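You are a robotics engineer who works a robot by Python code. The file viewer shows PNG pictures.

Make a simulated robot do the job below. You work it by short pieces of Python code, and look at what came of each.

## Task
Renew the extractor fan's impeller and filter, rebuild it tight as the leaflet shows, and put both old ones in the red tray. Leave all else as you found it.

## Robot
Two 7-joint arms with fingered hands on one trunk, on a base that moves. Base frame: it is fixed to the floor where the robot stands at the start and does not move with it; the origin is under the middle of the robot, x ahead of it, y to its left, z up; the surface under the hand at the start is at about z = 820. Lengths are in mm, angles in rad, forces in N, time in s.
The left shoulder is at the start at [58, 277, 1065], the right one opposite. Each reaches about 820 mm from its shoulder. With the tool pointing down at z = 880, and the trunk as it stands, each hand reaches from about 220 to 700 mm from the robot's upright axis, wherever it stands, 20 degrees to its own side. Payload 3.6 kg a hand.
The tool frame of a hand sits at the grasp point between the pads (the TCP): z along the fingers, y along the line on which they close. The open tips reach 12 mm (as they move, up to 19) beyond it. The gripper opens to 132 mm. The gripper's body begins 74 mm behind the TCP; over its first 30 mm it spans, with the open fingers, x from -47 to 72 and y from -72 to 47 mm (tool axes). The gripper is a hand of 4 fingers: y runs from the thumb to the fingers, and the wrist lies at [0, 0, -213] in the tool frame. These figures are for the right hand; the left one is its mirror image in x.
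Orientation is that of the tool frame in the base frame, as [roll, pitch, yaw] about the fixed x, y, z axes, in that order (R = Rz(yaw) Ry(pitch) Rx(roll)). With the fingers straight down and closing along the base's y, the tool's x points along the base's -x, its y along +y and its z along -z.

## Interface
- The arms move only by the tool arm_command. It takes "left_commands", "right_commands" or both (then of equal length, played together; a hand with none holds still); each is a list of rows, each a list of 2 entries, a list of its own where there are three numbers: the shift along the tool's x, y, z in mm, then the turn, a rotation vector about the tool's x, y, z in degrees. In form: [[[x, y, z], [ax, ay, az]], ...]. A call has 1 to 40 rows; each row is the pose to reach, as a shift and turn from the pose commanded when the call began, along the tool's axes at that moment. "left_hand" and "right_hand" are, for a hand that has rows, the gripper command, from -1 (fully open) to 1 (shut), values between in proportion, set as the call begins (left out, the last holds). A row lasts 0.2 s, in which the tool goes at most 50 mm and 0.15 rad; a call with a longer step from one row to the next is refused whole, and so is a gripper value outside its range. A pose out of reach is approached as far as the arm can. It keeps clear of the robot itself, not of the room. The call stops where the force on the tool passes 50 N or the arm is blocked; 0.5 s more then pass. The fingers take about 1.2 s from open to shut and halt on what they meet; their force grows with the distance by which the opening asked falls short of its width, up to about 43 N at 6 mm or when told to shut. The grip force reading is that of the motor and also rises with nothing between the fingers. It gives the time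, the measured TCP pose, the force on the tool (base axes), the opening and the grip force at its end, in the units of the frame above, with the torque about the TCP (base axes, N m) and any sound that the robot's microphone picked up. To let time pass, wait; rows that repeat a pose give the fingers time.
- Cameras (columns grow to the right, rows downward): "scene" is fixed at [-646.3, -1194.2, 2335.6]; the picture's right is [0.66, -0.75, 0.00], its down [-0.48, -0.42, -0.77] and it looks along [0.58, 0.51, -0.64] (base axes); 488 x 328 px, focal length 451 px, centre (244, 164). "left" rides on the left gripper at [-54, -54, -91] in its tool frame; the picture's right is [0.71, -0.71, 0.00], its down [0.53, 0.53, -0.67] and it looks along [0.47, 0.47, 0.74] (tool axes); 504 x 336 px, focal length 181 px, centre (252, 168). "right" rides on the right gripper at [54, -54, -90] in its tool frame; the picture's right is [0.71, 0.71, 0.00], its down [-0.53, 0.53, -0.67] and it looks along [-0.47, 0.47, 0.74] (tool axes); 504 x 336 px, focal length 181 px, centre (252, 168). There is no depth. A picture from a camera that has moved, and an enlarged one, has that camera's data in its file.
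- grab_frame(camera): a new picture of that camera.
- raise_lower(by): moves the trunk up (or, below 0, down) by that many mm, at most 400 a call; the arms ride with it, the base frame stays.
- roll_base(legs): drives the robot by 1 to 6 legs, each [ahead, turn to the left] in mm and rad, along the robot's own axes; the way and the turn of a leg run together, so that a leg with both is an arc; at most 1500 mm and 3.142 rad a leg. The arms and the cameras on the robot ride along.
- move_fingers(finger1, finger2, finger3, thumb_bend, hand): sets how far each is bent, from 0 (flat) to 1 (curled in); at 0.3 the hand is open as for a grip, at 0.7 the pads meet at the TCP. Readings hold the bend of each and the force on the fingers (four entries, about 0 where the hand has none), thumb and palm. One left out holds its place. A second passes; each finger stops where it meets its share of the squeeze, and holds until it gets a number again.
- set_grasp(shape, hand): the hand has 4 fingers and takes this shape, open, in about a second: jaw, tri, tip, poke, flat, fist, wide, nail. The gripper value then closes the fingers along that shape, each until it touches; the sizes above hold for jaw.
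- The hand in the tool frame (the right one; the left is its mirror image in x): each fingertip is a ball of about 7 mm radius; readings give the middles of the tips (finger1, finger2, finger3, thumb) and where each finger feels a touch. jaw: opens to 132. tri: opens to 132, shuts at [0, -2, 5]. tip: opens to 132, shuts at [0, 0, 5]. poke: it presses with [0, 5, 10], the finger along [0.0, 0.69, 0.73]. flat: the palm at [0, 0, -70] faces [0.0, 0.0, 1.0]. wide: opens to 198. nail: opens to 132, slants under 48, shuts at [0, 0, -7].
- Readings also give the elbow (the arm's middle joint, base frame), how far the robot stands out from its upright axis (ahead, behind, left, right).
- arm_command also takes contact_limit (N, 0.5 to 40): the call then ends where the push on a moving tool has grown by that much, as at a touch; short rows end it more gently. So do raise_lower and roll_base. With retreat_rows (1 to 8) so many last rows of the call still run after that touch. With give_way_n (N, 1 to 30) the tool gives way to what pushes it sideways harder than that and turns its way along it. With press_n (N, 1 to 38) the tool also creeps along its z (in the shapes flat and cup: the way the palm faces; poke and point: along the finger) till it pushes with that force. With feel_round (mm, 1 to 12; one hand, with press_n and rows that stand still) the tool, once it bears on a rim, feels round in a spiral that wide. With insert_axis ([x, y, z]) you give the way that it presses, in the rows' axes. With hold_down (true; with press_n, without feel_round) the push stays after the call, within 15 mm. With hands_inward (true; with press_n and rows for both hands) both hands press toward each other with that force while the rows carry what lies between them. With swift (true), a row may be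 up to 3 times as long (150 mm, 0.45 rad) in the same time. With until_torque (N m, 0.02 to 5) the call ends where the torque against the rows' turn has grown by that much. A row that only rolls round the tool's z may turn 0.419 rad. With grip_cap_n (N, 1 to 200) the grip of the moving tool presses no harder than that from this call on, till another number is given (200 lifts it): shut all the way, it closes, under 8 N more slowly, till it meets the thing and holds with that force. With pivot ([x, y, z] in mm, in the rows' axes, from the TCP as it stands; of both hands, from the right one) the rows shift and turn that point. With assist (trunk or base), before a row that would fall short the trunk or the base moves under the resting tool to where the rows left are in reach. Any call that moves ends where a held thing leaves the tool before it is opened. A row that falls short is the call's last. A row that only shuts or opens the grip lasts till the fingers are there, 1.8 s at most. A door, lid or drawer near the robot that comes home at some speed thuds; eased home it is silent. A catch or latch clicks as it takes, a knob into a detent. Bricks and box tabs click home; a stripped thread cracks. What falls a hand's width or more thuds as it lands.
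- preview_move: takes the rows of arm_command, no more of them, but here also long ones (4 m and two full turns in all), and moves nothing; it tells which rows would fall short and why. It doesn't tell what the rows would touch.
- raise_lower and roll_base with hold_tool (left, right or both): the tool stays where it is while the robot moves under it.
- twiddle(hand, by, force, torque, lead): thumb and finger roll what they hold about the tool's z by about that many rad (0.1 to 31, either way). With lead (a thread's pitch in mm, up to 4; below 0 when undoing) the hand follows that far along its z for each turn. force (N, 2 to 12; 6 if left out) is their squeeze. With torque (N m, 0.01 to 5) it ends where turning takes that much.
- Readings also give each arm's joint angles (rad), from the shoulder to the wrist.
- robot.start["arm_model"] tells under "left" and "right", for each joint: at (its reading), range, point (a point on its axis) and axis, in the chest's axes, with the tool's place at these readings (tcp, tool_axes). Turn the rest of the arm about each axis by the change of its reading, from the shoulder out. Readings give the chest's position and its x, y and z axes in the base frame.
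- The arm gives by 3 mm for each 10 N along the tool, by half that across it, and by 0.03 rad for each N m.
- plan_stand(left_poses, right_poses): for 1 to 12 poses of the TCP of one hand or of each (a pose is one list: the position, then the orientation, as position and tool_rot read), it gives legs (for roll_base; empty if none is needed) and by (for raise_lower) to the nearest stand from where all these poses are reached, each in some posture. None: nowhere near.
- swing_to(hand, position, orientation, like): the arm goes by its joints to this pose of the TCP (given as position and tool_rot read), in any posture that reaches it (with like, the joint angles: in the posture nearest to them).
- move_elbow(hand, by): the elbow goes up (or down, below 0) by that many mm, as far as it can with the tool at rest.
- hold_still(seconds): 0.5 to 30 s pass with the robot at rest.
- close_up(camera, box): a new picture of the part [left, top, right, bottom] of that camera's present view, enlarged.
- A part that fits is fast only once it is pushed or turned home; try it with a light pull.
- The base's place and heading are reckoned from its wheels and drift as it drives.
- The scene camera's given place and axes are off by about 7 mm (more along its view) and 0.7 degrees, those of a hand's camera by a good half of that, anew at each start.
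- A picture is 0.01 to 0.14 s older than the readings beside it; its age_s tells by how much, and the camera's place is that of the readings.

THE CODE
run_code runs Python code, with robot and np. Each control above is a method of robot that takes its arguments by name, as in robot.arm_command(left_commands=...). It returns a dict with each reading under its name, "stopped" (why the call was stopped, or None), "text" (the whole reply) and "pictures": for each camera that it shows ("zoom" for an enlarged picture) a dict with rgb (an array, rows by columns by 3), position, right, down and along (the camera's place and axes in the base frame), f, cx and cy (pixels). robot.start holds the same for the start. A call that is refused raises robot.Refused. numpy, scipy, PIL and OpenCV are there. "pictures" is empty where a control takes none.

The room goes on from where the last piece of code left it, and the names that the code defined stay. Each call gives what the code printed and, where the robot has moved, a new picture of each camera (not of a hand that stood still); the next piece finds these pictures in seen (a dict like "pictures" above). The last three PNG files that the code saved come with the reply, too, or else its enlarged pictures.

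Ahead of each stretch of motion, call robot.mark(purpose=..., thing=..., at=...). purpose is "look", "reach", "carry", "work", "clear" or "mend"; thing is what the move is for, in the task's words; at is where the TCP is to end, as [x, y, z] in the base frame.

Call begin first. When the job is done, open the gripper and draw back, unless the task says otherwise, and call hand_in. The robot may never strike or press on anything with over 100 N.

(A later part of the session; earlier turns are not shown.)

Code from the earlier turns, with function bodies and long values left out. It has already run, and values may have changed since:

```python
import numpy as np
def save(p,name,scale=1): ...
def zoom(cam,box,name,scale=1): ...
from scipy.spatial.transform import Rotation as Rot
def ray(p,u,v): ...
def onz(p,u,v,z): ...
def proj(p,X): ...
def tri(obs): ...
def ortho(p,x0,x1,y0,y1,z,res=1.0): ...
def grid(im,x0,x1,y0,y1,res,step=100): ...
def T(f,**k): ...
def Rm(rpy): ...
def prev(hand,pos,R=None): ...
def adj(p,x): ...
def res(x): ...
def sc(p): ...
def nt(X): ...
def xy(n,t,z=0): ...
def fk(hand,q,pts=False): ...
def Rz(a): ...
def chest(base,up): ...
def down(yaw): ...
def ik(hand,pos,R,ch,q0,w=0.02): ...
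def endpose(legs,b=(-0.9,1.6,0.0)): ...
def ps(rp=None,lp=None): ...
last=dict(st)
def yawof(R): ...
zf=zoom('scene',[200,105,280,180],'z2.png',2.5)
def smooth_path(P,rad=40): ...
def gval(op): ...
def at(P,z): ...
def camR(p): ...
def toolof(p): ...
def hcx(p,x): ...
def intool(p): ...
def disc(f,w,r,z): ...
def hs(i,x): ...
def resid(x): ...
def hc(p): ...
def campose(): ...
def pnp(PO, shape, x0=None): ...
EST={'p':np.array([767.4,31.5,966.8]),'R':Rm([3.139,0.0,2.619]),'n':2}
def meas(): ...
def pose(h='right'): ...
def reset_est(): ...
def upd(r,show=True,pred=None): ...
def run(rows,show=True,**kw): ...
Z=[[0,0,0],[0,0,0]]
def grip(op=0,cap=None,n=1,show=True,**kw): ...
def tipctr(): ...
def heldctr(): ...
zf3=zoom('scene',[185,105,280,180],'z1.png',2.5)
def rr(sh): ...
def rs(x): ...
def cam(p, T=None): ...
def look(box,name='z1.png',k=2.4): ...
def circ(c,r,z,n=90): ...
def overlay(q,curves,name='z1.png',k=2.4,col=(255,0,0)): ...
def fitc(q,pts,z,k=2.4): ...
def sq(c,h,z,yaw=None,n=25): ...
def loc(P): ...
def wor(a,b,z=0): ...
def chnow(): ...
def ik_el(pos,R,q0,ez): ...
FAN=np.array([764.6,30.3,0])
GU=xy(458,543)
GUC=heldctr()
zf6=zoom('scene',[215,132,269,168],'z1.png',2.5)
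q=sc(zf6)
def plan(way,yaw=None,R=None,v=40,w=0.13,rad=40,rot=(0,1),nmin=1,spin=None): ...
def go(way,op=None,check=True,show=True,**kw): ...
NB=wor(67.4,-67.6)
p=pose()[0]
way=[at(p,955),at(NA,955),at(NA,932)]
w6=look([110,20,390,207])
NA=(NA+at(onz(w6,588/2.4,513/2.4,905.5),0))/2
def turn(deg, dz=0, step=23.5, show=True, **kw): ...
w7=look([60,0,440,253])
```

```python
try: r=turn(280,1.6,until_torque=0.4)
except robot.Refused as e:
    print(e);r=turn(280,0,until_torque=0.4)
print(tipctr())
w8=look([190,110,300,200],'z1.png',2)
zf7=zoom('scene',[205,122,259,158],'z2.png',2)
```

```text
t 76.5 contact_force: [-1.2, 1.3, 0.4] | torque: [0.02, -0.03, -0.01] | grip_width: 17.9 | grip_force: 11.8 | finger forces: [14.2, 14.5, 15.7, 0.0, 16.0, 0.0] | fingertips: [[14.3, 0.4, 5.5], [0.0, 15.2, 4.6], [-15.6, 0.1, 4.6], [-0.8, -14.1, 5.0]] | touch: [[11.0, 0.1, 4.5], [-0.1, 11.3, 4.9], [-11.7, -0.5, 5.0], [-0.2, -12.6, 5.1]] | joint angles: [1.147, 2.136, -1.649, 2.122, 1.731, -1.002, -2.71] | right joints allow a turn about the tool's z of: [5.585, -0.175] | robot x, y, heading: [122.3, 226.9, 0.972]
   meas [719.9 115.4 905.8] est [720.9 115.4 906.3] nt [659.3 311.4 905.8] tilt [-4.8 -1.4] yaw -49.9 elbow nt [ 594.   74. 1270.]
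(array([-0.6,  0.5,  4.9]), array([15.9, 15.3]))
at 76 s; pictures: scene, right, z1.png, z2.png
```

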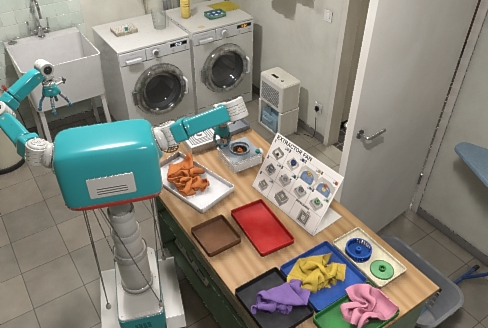

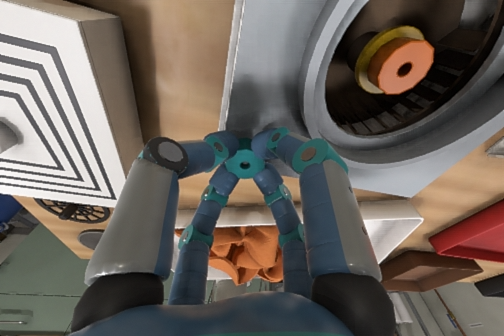

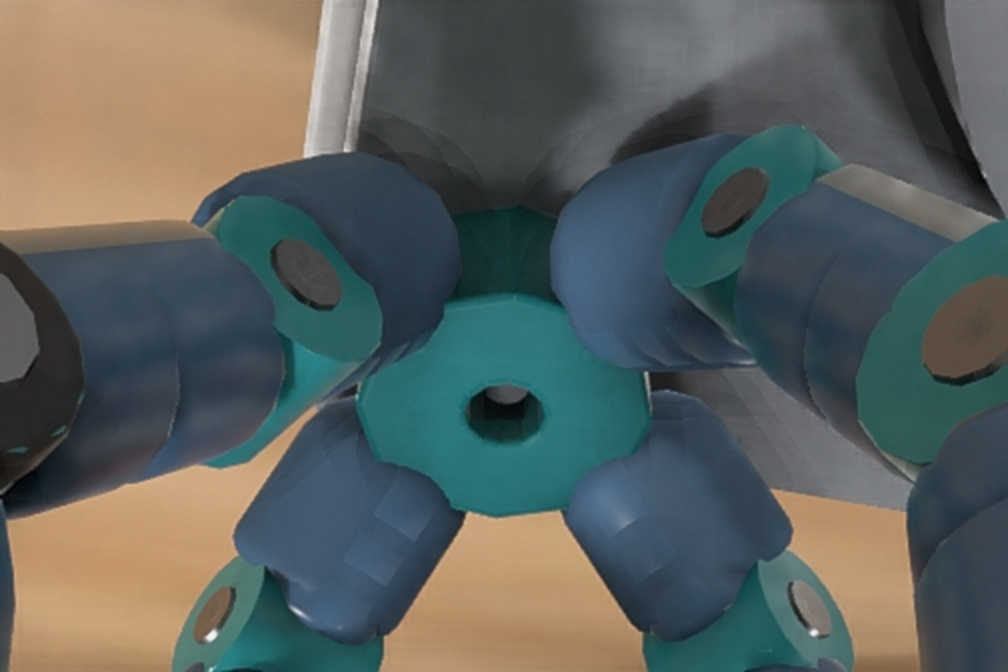

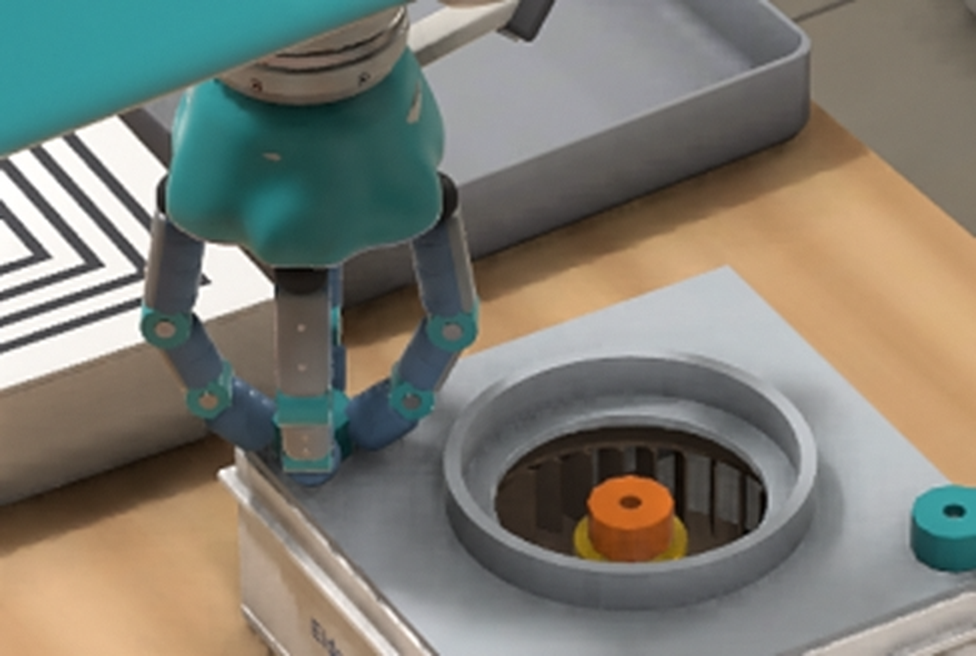

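```python
def brief(tag=''):
    print(tag,'t',last['t'],'pos',meas()[0],'F',last['right_contact_force'],'T',last['right_torque'],'w',last['right_grip_width'],'gf',last['right_grip_force'],'ctr',tipctr()[0],'q7',last['right_joint angles'][6],'stop',last.get('stopped'),[l for l in last['text'].split('\n') if l.startswith('heard')])
def pull(d=2.0):
    r=run([[[0,0,-d/2],[0,0,0]],[[0,0,-d],[0,0,0]],[[0,0,-d],[0,0,0]],[[0,0,-d],[0,0,0]]],show=False);brief('pull');return last['right_contact_force'][2]
fz=pull(2.0)
print(last['text'][-400:])
```

```text
pull t 77.8 pos [721.6 115.6 906.5] F [-1.2, 0.6, -4.3] T [0.01, 0.01, 0.02] w 18.0 gf 16.0 ctr [-0.6 -0.5  5.1] q7 -2.709 stop None []
1.735, -1.004, -2.709]
right_elbow: [591.1, -93.9, 1270.1]
right joints allow a turn about the tool's z of: [5.585, -0.175]
trunk travel left (down, up): [-427.0, 249.0]
robot x, y, heading: [122.3, 226.9, 0.972]
stands out: [561.0, 258.0, 513.0, 651.0]
chest position: [128.2, 233.7, 1148.7]
chest axes: [[0.5626, 0.8262, -0.0293], [-0.8266, 0.5629, 0.0005], [0.0169, 0.024, 0.9996]]
stops so far: 1
at 78 s; pictures: scene
```

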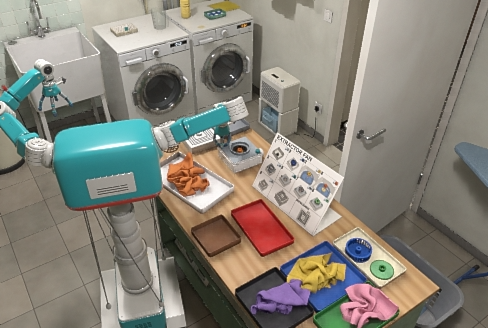

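```python
def turnrows(deg,dz=0,step=23.5,dxy=(0,0)):
    n=1
    while True:
        k=np.arange(1,n+1);sp=np.minimum(np.minimum(k,n+1-k)/2.0,1);u=np.cumsum(sp)/sp.sum()
        if np.diff(np.r_[0,u]).max()*abs(deg)<=step:break
        n+=1
    return [[[round(dxy[0]*a,3),round(dxy[1]*a,3),round(-dz*a,3)],[0,0,round(-deg*a,3)]] for a in u]
def run(rows,show=True,**kw):
    p0,R0=pose()
    r=robot.arm_command(right_commands=rows,**kw)
    pred=None
    if not any(k in kw for k in ('press_n','give_way_n','pivot')):
        pred=(p0+R0@np.array(rows[-1][0]),R0@Rot.from_rotvec(np.radians(rows[-1][1])).as_matrix())
    upd(r,show,pred)
    if pred is not None and not r.get('stopped') and np.linalg.norm(r['right_contact_force'])>2.5:
        EST['p'],EST['R']=pred
    return r
def rewind(deg,P,op=36):
    # open, turn back, and come to point P
    p,R=pose();d=R.T@(np.array(P)-p)
    run([Z]+turnrows(deg,-d[2],dxy=d[:2]),show=False,right_hand=gval(op))
def undo_stroke(deg=315,lead=2.0,cap=14):
    rows=turnrows(deg,lead*deg/360);e=rows[-1]
    rows=[Z,Z]+rows+[[[0,0,e[0][2]-1],e[1]],[[0,0,e[0][2]-2],e[1]],[[0,0,e[0][2]-2],e[1]],[[0,0,e[0][2]-2],e[1]]]
    r=run(rows,show=False,right_hand=1,grip_cap_n=cap,until_torque=0.4);brief('stroke')
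    return last['right_contact_force'][2]
NA=np.array([720.9,115.7,0]);zn=906.5;total=310
for i in range(2):
    rewind(-315,at(NA,zn))
    fz=undo_stroke();zn+=1.75;total+=315
    print(total,fz)
    if fz>-2 or last['stopped']: break
w8=look([190,110,300,200],'z1.png',2)
```

```text
stroke t 88.2 pos [720.8 114.6 909.1] F [-1.7, 2.5, -3.2] T [0.01, 0.02, -0.03] w 17.8 gf 13.4 ctr [-0.6 -0.4  4.7] q7 -2.721 stop None []
625 -3.2
stroke t 98.2 pos [720.7 115.9 910.5] F [-0.3, 0.9, -5.7] T [0.01, 0.03, -0.05] w 18.1 gf 14.0 ctr [-0.1 -1.   4.9] q7 -2.712 stop None []
940 -5.7
at 98 s; pictures: scene, right, z1.png
```

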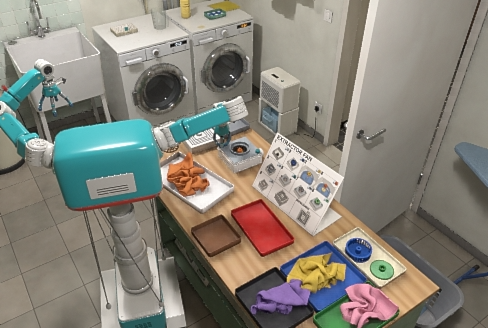

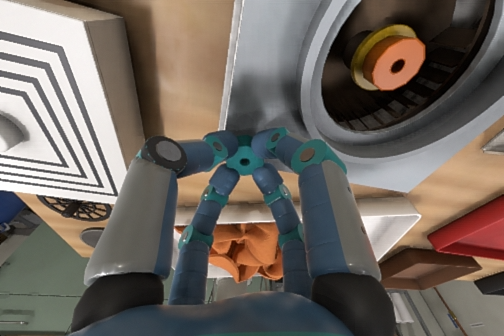

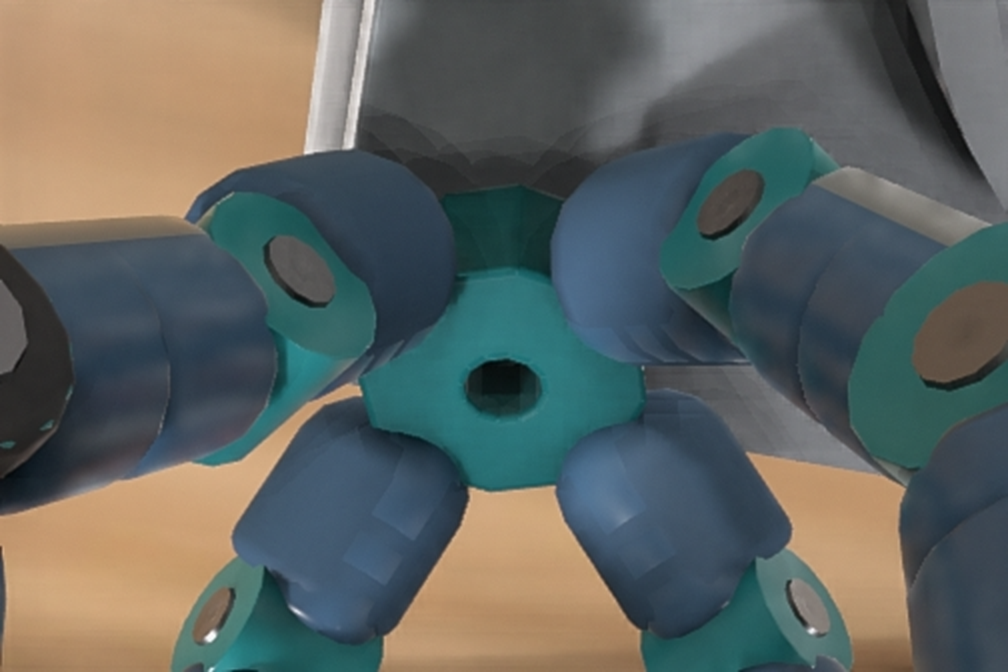

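```python
def zof(q,u,v,P):
    o,d=ray(q,u,v);s_=(np.array(P[:2])-o[:2])@d[:2]/(d[:2]@d[:2]);X=o+s_*d;return X[2],np.linalg.norm(X[:2]-P[:2])
def look(box,name='z1.png',k=2.4):
    z=zoom('right',box,name,k)
    return cam(z,meas() if np.linalg.norm(last['right_contact_force'])>2.5 else None)
w9=look([190,110,300,200],'z1.png',2)
print(zof(w9,504/2,389/2,NA),zof(w7,589/2.4,521/2.4,NA),zof(w6,588/2.4,513/2.4,NA))
qq=cam(zoom('right',[190,110,300,200],'z1.png',2),(np.array([719.9,115.4,905.8]),meas()[1]));print('earlier',zof(qq,505/2,413/2,NA)[0]-0.3*4.7)
zf7=zoom('scene',[212,135,239,153],'z2.png',2)
```

```text
(np.float64(909.2958873399868), np.float64(0.7203598118032034)) (np.float64(904.9365907483742), np.float64(0.490282828290787)) (np.float64(903.4398354078278), np.float64(0.5578177778778228))
earlier 908.2513289071227
at 98 s; pictures: z1.png, z2.png
```

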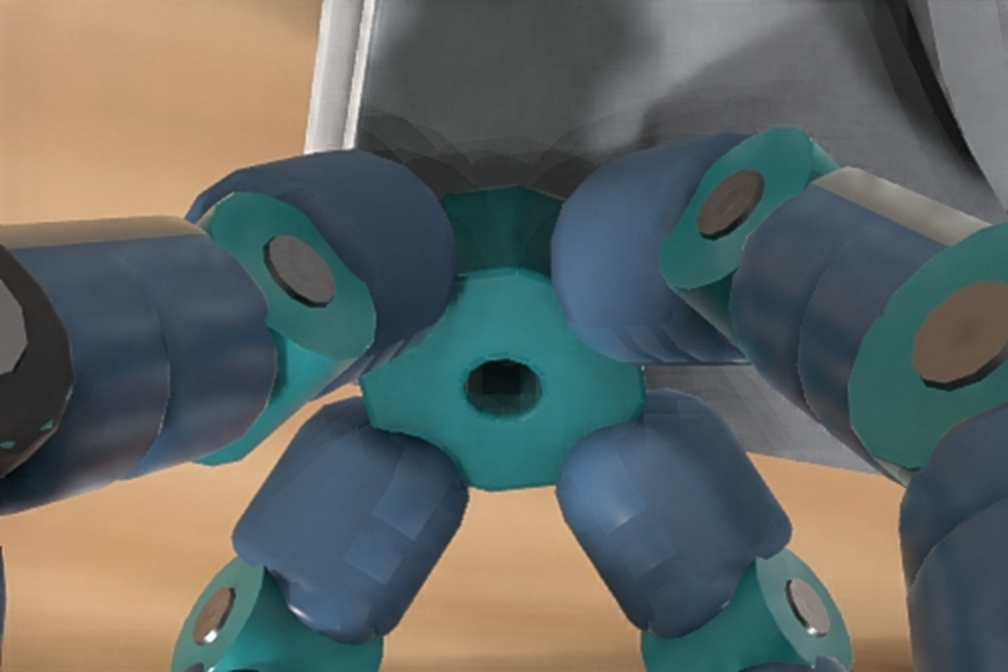

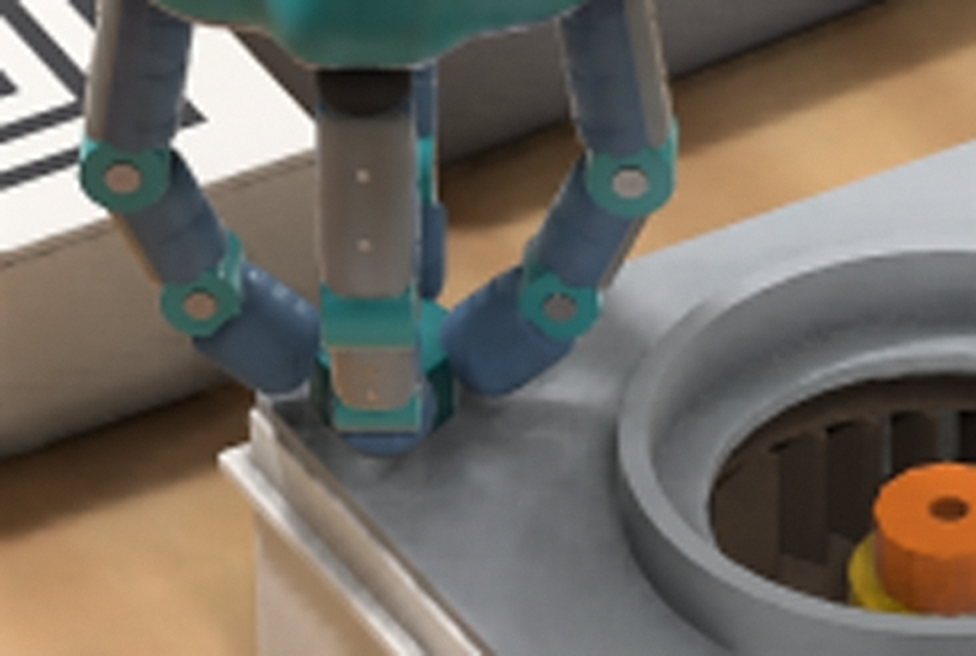

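```python
zn=907.8
for i in range(2):
    rewind(-315,at(NA,zn))
    fz=undo_stroke(lead=1.3);zn+=1.15;total+=315
    print(total,fz)
    if fz>-2 or last['stopped']: break
w8=look([190,110,300,200],'z1.png',2)
zf7=zoom('scene',[212,135,239,153],'z2.png',2)
```

```text
stroke t 108.4 pos [720.7 115.1 911.5] F [1.5, 1.8, -3.1] T [0.01, 0.03, -0.05] w 18.5 gf 14.6 ctr [-0.6 -0.2  5. ] q7 -2.712 stop None []
1255 -3.1
stroke t 118.2 pos [721.1 115.8 911.5] F [0.0, 0.0, -0.4] T [0.02, 0.0, 0.04] w 20.6 gf 13.9 ctr [-0.4 -0.9  4.4] q7 -2.717 stop None []
1570 -0.4
at 118 s; pictures: scene, z1.png, z2.png
```

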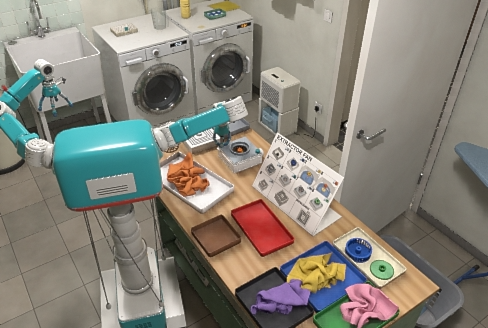

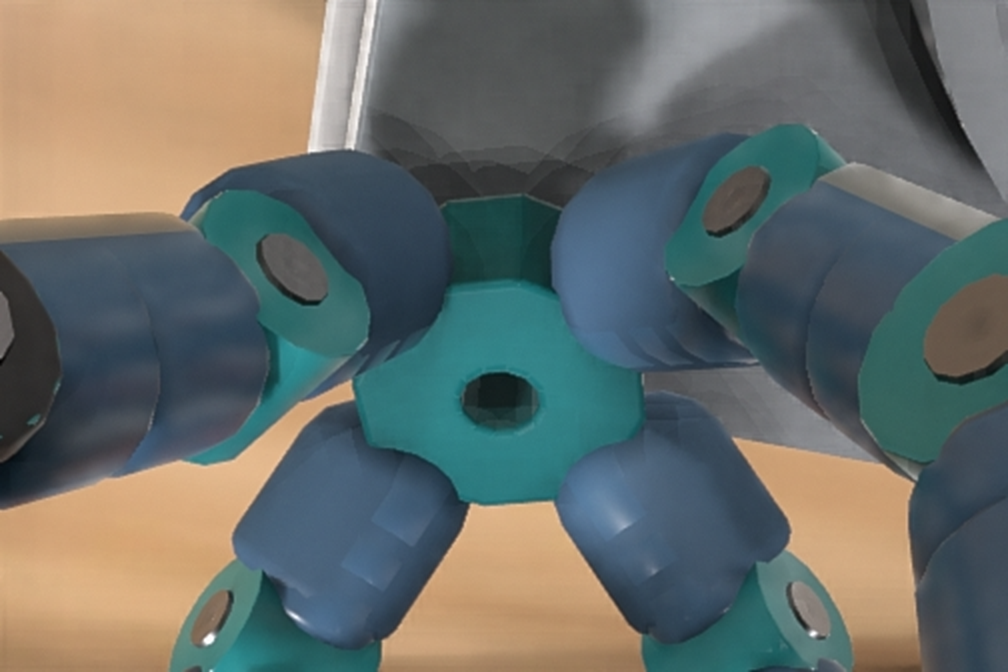

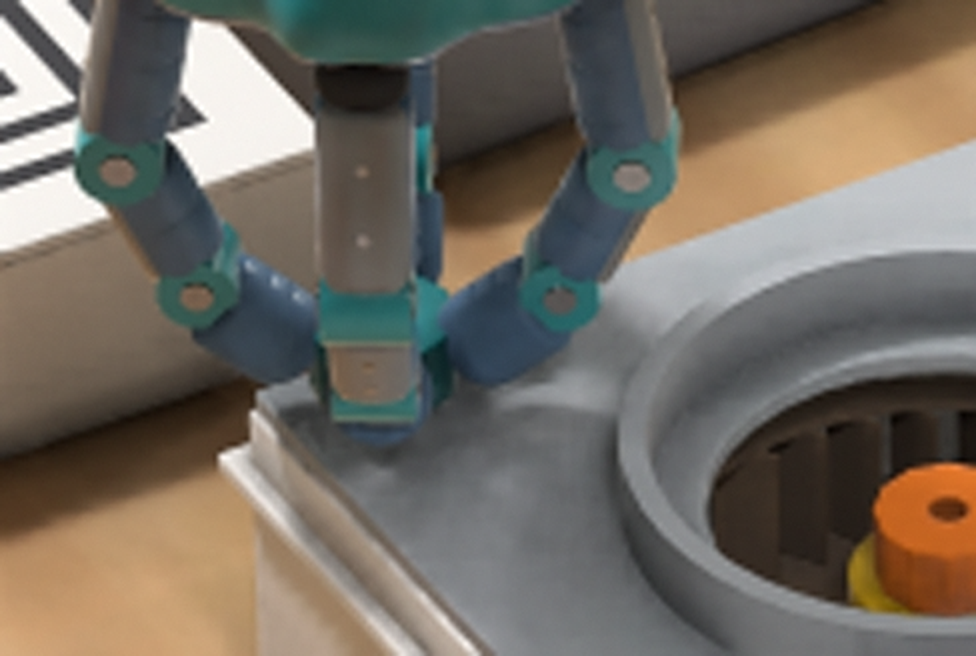

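```python
zfc=sc(zf);print('gray',[nt(onz(zfc,u/2.5,v/2.5,850)) for u,v in [(243,178),(542,66),(720,205),(402,332)]])
GA=xy(786,556);GB=xy(786,503)
robot.mark(purpose='carry',thing='near teal nut',at=at(GA,838).round().tolist())
p=pose()[0]
r=go([p+[0,0,10]],v=5,contact_limit=4,show=False);brief()
assert not last['stopped']
p=pose()[0]
r=go([at(p,950),at(GA,940),at(GA,850)],rad=[20,45],spin=-191,w=0.147,rot=(0.0,0.9))
wa=look([60,0,440,253],'z1.png',2)
r=go([at(GA,830)],v=3,contact_limit=2.5)
GAC=heldctr();GAZ=pose()[0][2];print(GAC,nt(GAC))
zf6=zoom('scene',[215,132,269,168],'z2.png',2.5)
```

```text
gray [array([736.8, 618.1, 850. ]), array([928.4, 622.8, 850. ]), array([935.2, 457.8, 850. ]), array([735.6, 452.5, 850. ])]
 t 119.1 pos [720.9 115.9 922.6] F [-0.2, 0.2, -0.1] T [-0.01, -0.02, 0.02] w 20.6 gf 14.3 ctr [-0.4 -0.9  4.4] q7 -2.726 stop None []
t 125.3 contact_force: [-0.7, 0.3, -0.4] | torque: [-0.01, 0.0, -0.02] | grip_width: 21.1 | grip_force: 14.3 | finger forces: [15.1, 11.0, 14.0, 0.0, 12.8, 0.1] | fingertips: [[14.9, 0.0, 4.1], [-0.1, 14.7, 5.1], [-15.7, -0.1, 4.6], [-0.1, -16.5, 3.8]] | touch: [[10.6, -0.5, 4.7], [0.3, 11.1, 5.2], [-12.7, 0.2, 4.7], [-0.7, -12.4, 3.4]] | joint angles: [1.168, 1.19, -1.454, 0.789, 1.847, -1.267, 0.265] | right joints allow a turn about the tool's z of: [2.793, -3.142] | robot x, y, heading: [122.3, 226.9, 0.972]
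   meas [910.1 315.5 849.9] est [909.9 315.1 850. ] nt [786.2 556.6 849.9] tilt [ 1.9 -0.1] yaw 119.1 elbow nt [ 627.  328. 1142.]
t 127.1 contact_force: [-0.2, -0.5, 1.3] | torque: [-0.02, 0.04, 0.0] | grip_width: 21.1 | grip_force: 14.3 | finger forces: [15.3, 11.5, 14.0, 0.0, 12.2, 0.0] | fingertips: [[14.9, 0.0, 4.1], [-0.1, 14.7, 5.1], [-15.7, -0.1, 4.6], [-0.1, -16.5, 3.8]] | touch: [[11.1, -0.5, 5.0], [0.1, 11.6, 4.7], [-11.9, 0.0, 5.0], [-0.8, -12.0, 3.4]] | joint angles: [1.147, 1.175, -1.449, 0.777, 1.845, -1.251, 0.258] | right joints allow a turn about the tool's z of: [2.793, -3.142] | robot x, y, heading: [122.3, 226.9, 0.972] | stopped in row 6 (right hand): the force on the tool changed by as much as was asked; the commanded pose now lies on the row's line, as far along as the tool got
   meas [909.2 314.  839.7] est [909.2 314.  839.7] nt [785.7 554.9 839.7] tilt [ 1.9 -0.1] yaw 119.1 elbow nt [ 624.  328. 1136.]
[908.6 313.2 835.3] [785.4 553.9 835.3]
at 127 s; pictures: scene, right, z1.png, z2.png
```

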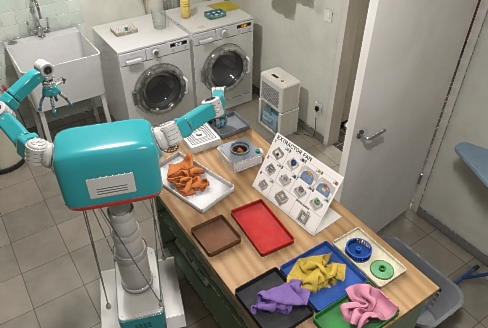

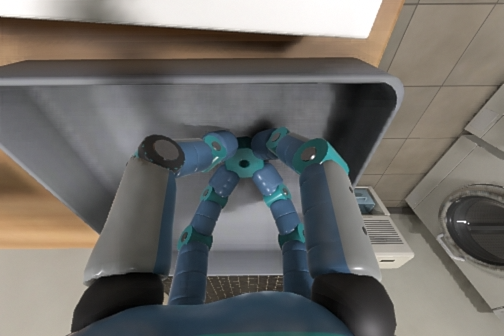

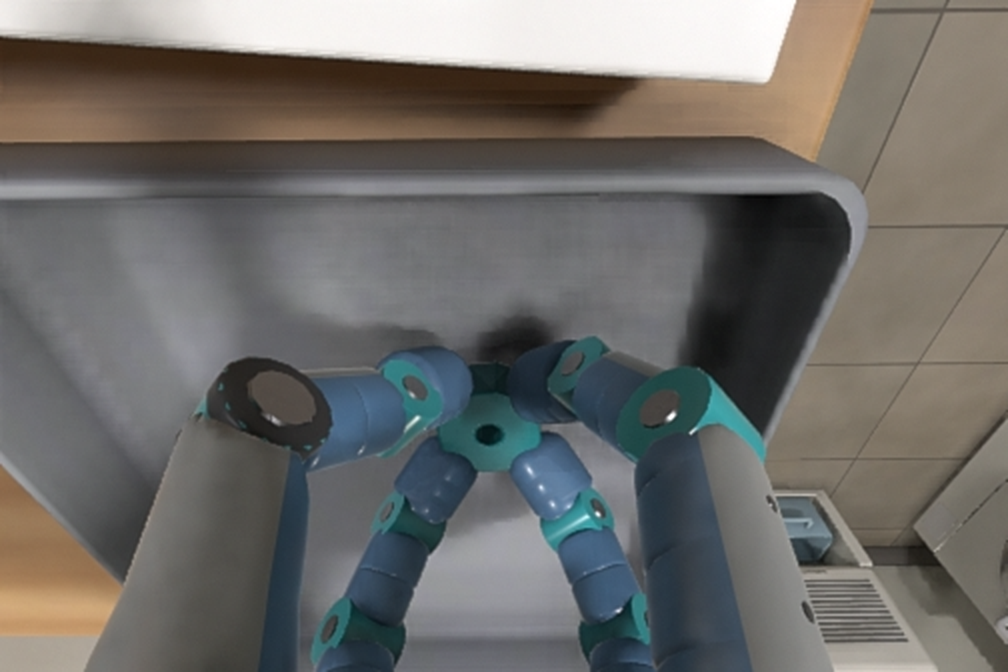

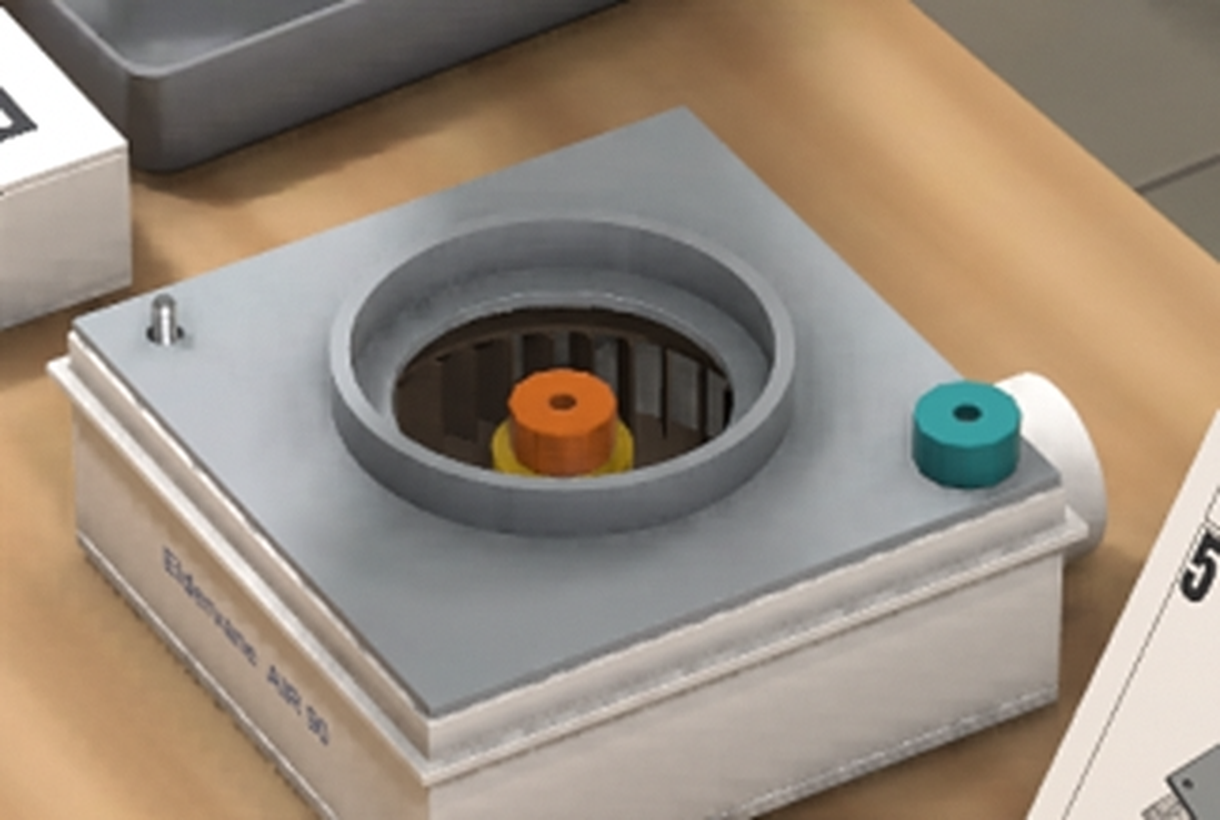

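```python
robot.mark(purpose='clear',thing='near teal nut',at=at(pose()[0],880).round().tolist())
r=grip(38,show=False)
wga=look([110,20,390,207],'z2.png',2)
qq=ik('right',at(NB,905),down(np.radians(150)),chnow(),np.array([1.1,2.2,-1.7,1.9,1.9,-0.95,-0.3]))[0];print(qq.round(2).tolist())
yawB=150-np.degrees(2.68-qq[6]);print(yawB)
robot.mark(purpose='reach',thing='far teal nut',at=at(NB,905).round().tolist())
p=pose()[0]
r=go([at(p,950),at(NB,950),at(NB,930)],rad=[45,18],spin=yawB-119,w=0.147,rot=(0.1,1))
w6=look([110,20,390,207])
overlay(w6,[circ(FAN,49.5,905),sq(FAN,84,891.5),circ(NB,12,905.5,30),circ(NB,3,905.5,12)])
```

```text
[1.13, 2.22, -1.91, 1.61, 2.09, -0.94, -0.7]
-43.86974678028159
t 133.9 contact_force: [-0.1, 0.6, -0.6] | torque: [-0.02, -0.01, 0.01] | grip_width: 37.1 | grip_force: 0.2 | finger forces: [0.1, 0.0, 0.0, 0.0, 0.0, 0.0] | fingertips: [[25.2, 0.6, 4.9], [0.1, 25.1, 4.6], [-25.7, -0.2, 4.9], [0.1, -26.0, 6.4]] | joint angles: [1.016, 2.26, -1.772, 1.625, 2.135, -0.984, 2.662] | right joints allow a turn about the tool's z of: [0.349, -5.76] | robot x, y, heading: [122.3, 226.9, 0.972]
   meas [805.9 -54.7 929.5] est [806.8 -55.  929.8] nt [789.2 172.  929.5] tilt [1.8 0.5] yaw -43.8 elbow nt [ 570.   49. 1289.]
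at 134 s; pictures: scene, right, z2.png, z1.png
```

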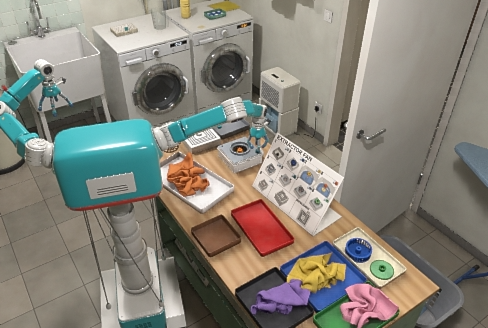

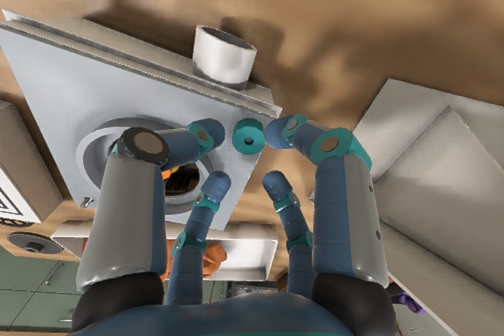

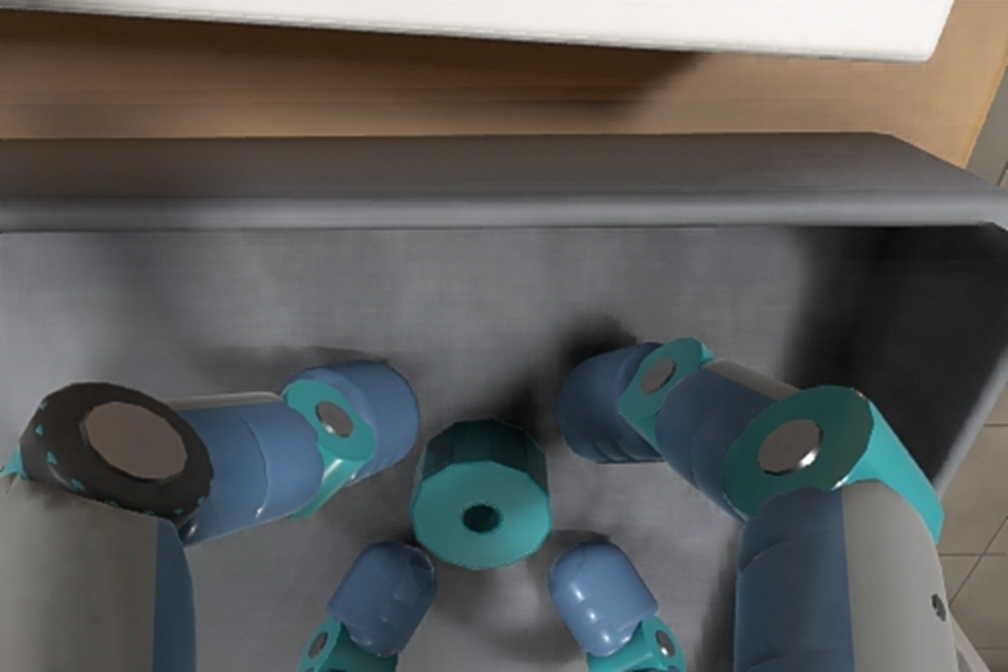

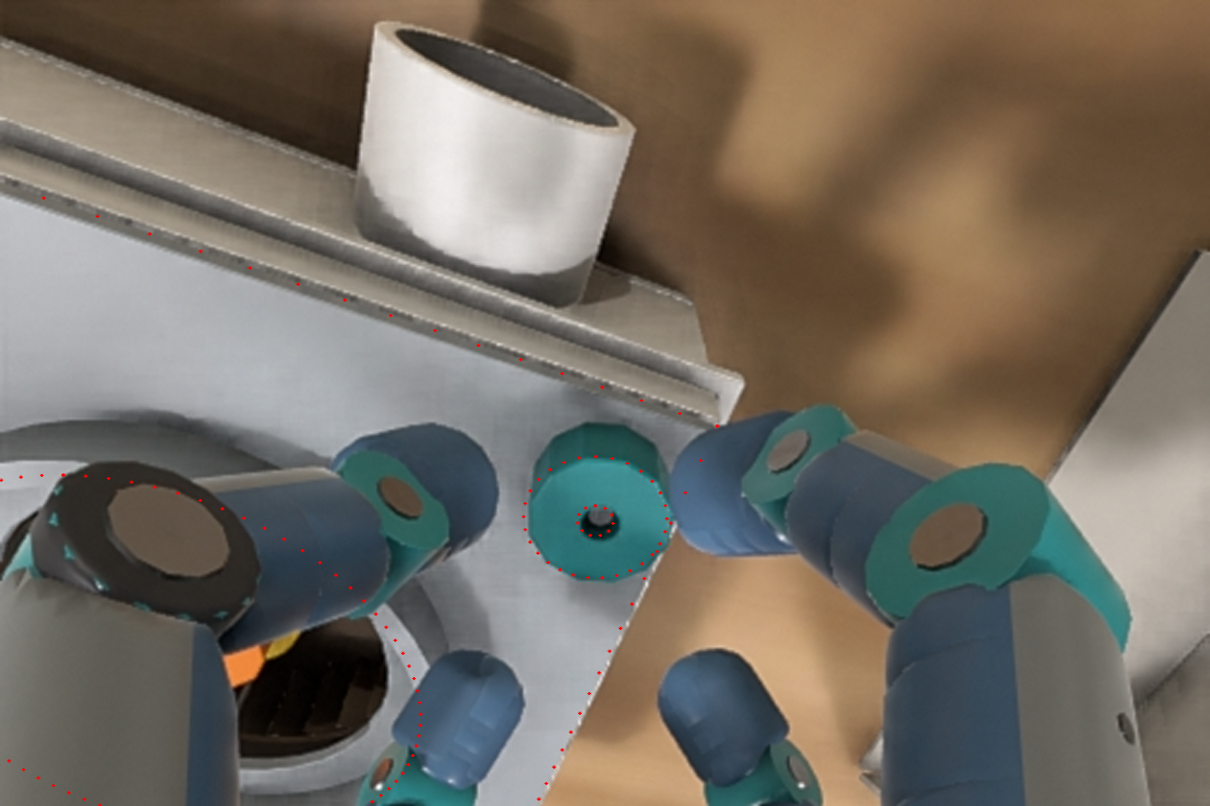

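```python
qf=cam(seen['right'])
print('leaflet foot',nt(onz(qf,388,80,821)),nt(onz(qf,353,130,821)))
print('top corner',[nt(onz(sc(zf3),1101/2.5,299/2.5,z)) for z in (1040,1070,1100)])
P=onz(w6,600/2.4,523/2.4,905.2);print(P,NB);NB=(NB+at(P,0))/2
r=go([at(NB,905)],v=8,contact_limit=3,show=False);brief()
r=grip(0,cap=15,n=2,show=False);brief();print(heldctr())
robot.mark(purpose='work',thing='far teal nut',at=pose()[0].round().tolist())
r=turn(25,0.1,step=6,until_torque=0.45,show=False);brief()
w7=look([60,0,440,253])
overlay(w7,[circ(FAN,49.5,905),sq(FAN,84,891.5),circ(NB,12,905.5,30)])
```

```text
leaflet foot [848.9  42.4 821. ] [790.2  39.  821. ]
top corner [array([ 850.4,   95. , 1040. ]), array([ 824.1,   62.2, 1070. ]), array([ 797.9,   29.4, 1100. ])]
[806.6 -55.9 905.2] [807.2 -55.1   0. ]
 t 135.7 pos [807.1 -56.2 904.4] F [-0.3, 0.4, -0.9] T [-0.02, 0.0, -0.02] w 37.1 gf 0.0 ctr [-0.2 -0.4  5.2] q7 2.648 stop None []
 t 137.2 pos [806.1 -55.2 904.1] F [0.1, 1.6, -0.4] T [0.01, 0.01, 0.03] w 16.9 gf 14.6 ctr [0.5 0.6 5.4] q7 2.646 stop None []
[806.7 -56.4 899.2]
 t 138.9 pos [805.6 -55.3 904.2] F [-0.8, 1.9, 0.3] T [0.03, 0.04, 0.0] w 16.8 gf 15.2 ctr [0.5 0.6 5.4] q7 2.215 stop None []
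at 139 s; pictures: scene, right, z1.png
```

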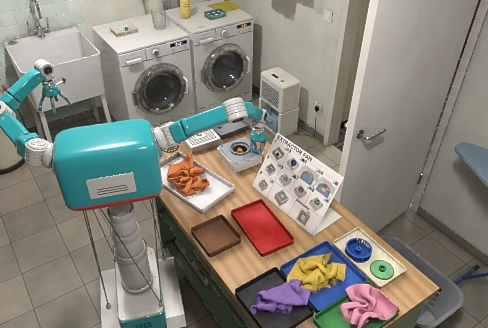

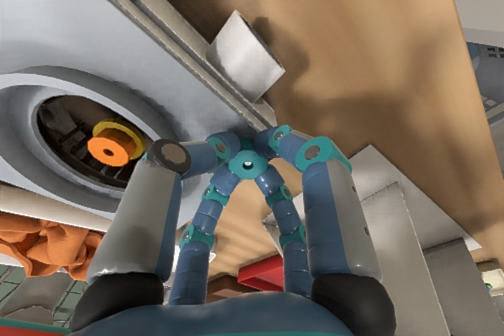

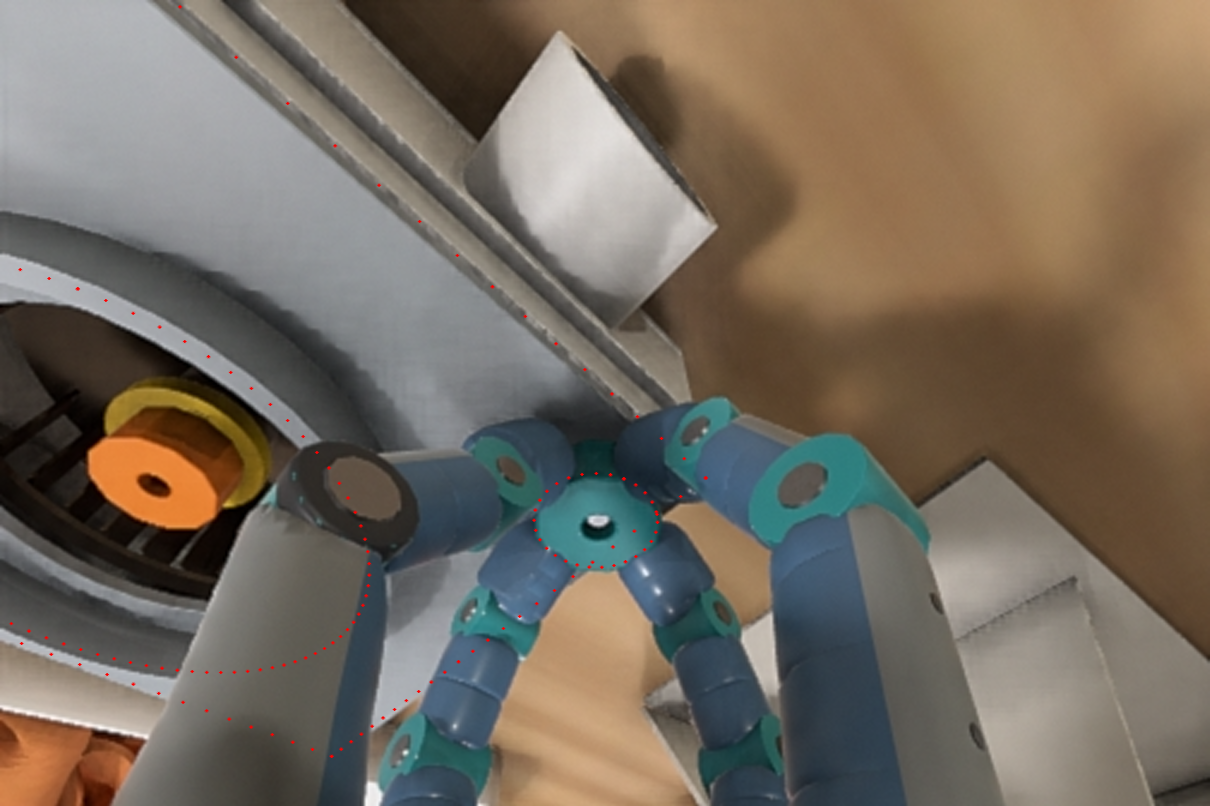

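```python
NB=np.array([806.5,-55.9,0])
r=turn(290,0.95,until_torque=0.4,show=False);brief()
def plain_stroke(deg=315,lead=1.15,cap=14,tq=0.4):
    r=run([Z,Z]+turnrows(deg,lead*deg/360),show=False,right_hand=1,grip_cap_n=cap,until_torque=tq);brief('stroke')
zn=905.8
for i in range(4):
    if last['stopped']: break
    rewind(-315,at(NB,zn));zn+=1.0
    if i<2: plain_stroke()
    else:
        fz=undo_stroke(lead=1.15)
        if fz>-1.5: break
w8=look([190,110,300,200],'z1.png',2)
```

```text
t 142.8 pos [807.5 -55.9 905.1] F [1.9, -0.3, -1.1] T [0.03, -0.03, -0.04] w 16.8 gf 15.3 ctr [1.  1.  5.6] q7 -2.735 stop None []
stroke t 152.6 pos [805.6 -56.3 908.2] F [-0.7, -1.2, -0.1] T [0.0, 0.0, 0.01] w 19.9 gf 14.4 ctr [ 0.2 -0.5  5.1] q7 -2.733 stop None []
stroke t 161.9 pos [806.2 -56.5 907.9] F [-1.4, 0.1, 0.7] T [-0.04, 0.0, -0.07] w 19.7 gf 9.4 ctr [0.6 0.  4.9] q7 -2.737 stop None []
stroke t 171.7 pos [807.1 -54.7 908.9] F [-1.5, -0.9, -4.2] T [-0.03, 0.02, -0.05] w 19.0 gf 14.3 ctr [-0.2  0.5  5.2] q7 -2.742 stop None []
stroke t 182.1 pos [807.2 -54.8 912.5] F [0.9, 0.9, 0.1] T [0.0, 0.01, -0.01] w 20.1 gf 14.2 ctr [-0.8  0.4  4.7] q7 -2.742 stop None []
at 182 s; pictures: scene, right, z1.png
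```

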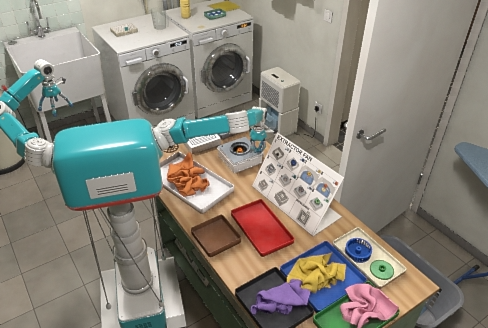

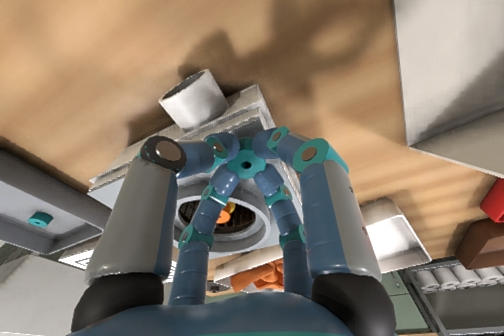

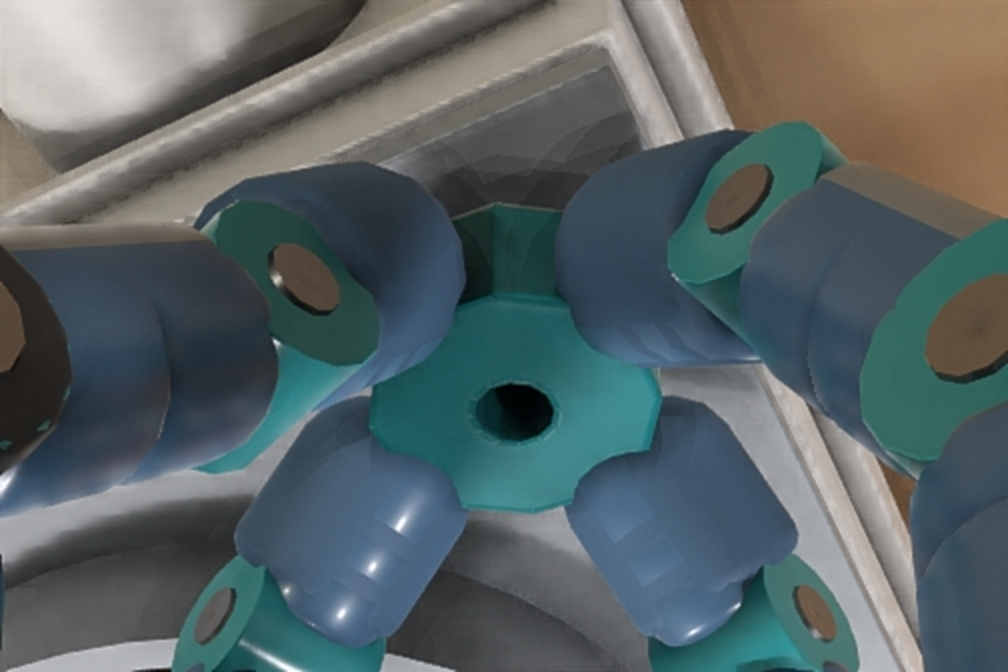

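```python
print(nt(np.array(last['right_elbow'])),last['right_joint angles'])
robot.mark(purpose='carry',thing='far teal nut',at=at(GB,840).round().tolist())
p=pose()[0]
r=go([p+[0,0,10]],v=5,contact_limit=4,show=False);brief()
assert not last['stopped']
p=pose()[0];y0=np.degrees(yawof(pose()[1]))%360;print(y0)
r=go([at(p,950),at(GB,945),at(GB,848)],rad=[20,45],spin=119-y0,w=0.147,rot=(0.0,0.9))
wa=look([60,0,440,253],'z1.png',2)
r=go([at(GB,834)],v=3,contact_limit=2.5)
GBC=heldctr();GBZ=pose()[0][2];print(GBC,nt(GBC))
zf6=zoom('scene',[215,132,269,168],'z2.png',2.5)
```

```text
[ 571.8   21.7 1244.5] [1.573, 2.3, -2.14, 1.595, 1.873, -1.119, -2.742]
 t 183.1 pos [805.5 -56.1 921.3] F [-0.9, 0.4, -0.5] T [0.01, 0.02, 0.0] w 20.1 gf 14.2 ctr [-0.8  0.4  4.7] q7 -2.738 stop None []
271.13596612156994
t 188.1 contact_force: [-0.8, 0.6, 0.9] | torque: [0.0, 0.0, 0.02] | grip_width: 19.8 | grip_force: 13.6 | finger forces: [12.8, 13.0, 13.1, 0.0, 11.5, 0.1] | fingertips: [[14.7, 0.1, 5.3], [0.2, 15.3, 4.5], [-16.3, 0.7, 4.3], [0.2, -14.5, 4.7]] | touch: [[11.3, -0.2, 4.5], [-0.7, 12.2, 4.4], [-12.3, 0.1, 5.3], [-0.1, -10.9, 4.7]] | joint angles: [1.344, 1.365, -1.908, 1.065, 2.091, -1.054, 0.265] | right joints allow a turn about the tool's z of: [2.967, -3.316] | robot x, y, heading: [122.3, 226.9, 0.972]
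   meas [894.9 264.6 848.3] est [895.  264.2 848.1] nt [785.8 503.4 848.3] tilt [ 3.2 -0.5] yaw 119.3 elbow nt [ 637.  289. 1191.]
t 189.9 contact_force: [0.4, 0.1, 0.9] | torque: [0.0, -0.02, 0.0] | grip_width: 19.8 | grip_force: 13.8 | finger forces: [12.9, 13.1, 13.3, 0.1, 11.6, 0.1] | fingertips: [[14.7, 0.1, 5.3], [0.2, 15.3, 4.5], [-16.3, 0.7, 4.3], [0.2, -14.5, 4.7]] | touch: [[10.6, 0.3, 4.8], [-0.3, 12.8, 5.0], [-12.1, -0.1, 4.9], [0.5, -11.3, 3.8]] | joint angles: [1.318, 1.351, -1.899, 1.047, 2.094, -1.04, 0.258] | right joints allow a turn about the tool's z of: [2.967, -3.316] | robot x, y, heading: [122.3, 226.9, 0.972] | stopped in row 7 (right hand): the force on the tool changed by as much as was asked; the commanded pose now lies on the row's line, as far along as the tool got
   meas [894.6 264.4 838.2] est [894.6 264.4 838.2] nt [785.5 503.2 838.2] tilt [5.  0.5] yaw 119.3 elbow nt [ 637.  291. 1186.]
[895.4 263.9 833.5] [786.4 502.9 833.5]
at 190 s; pictures: scene, right, z1.png, z2.png
```

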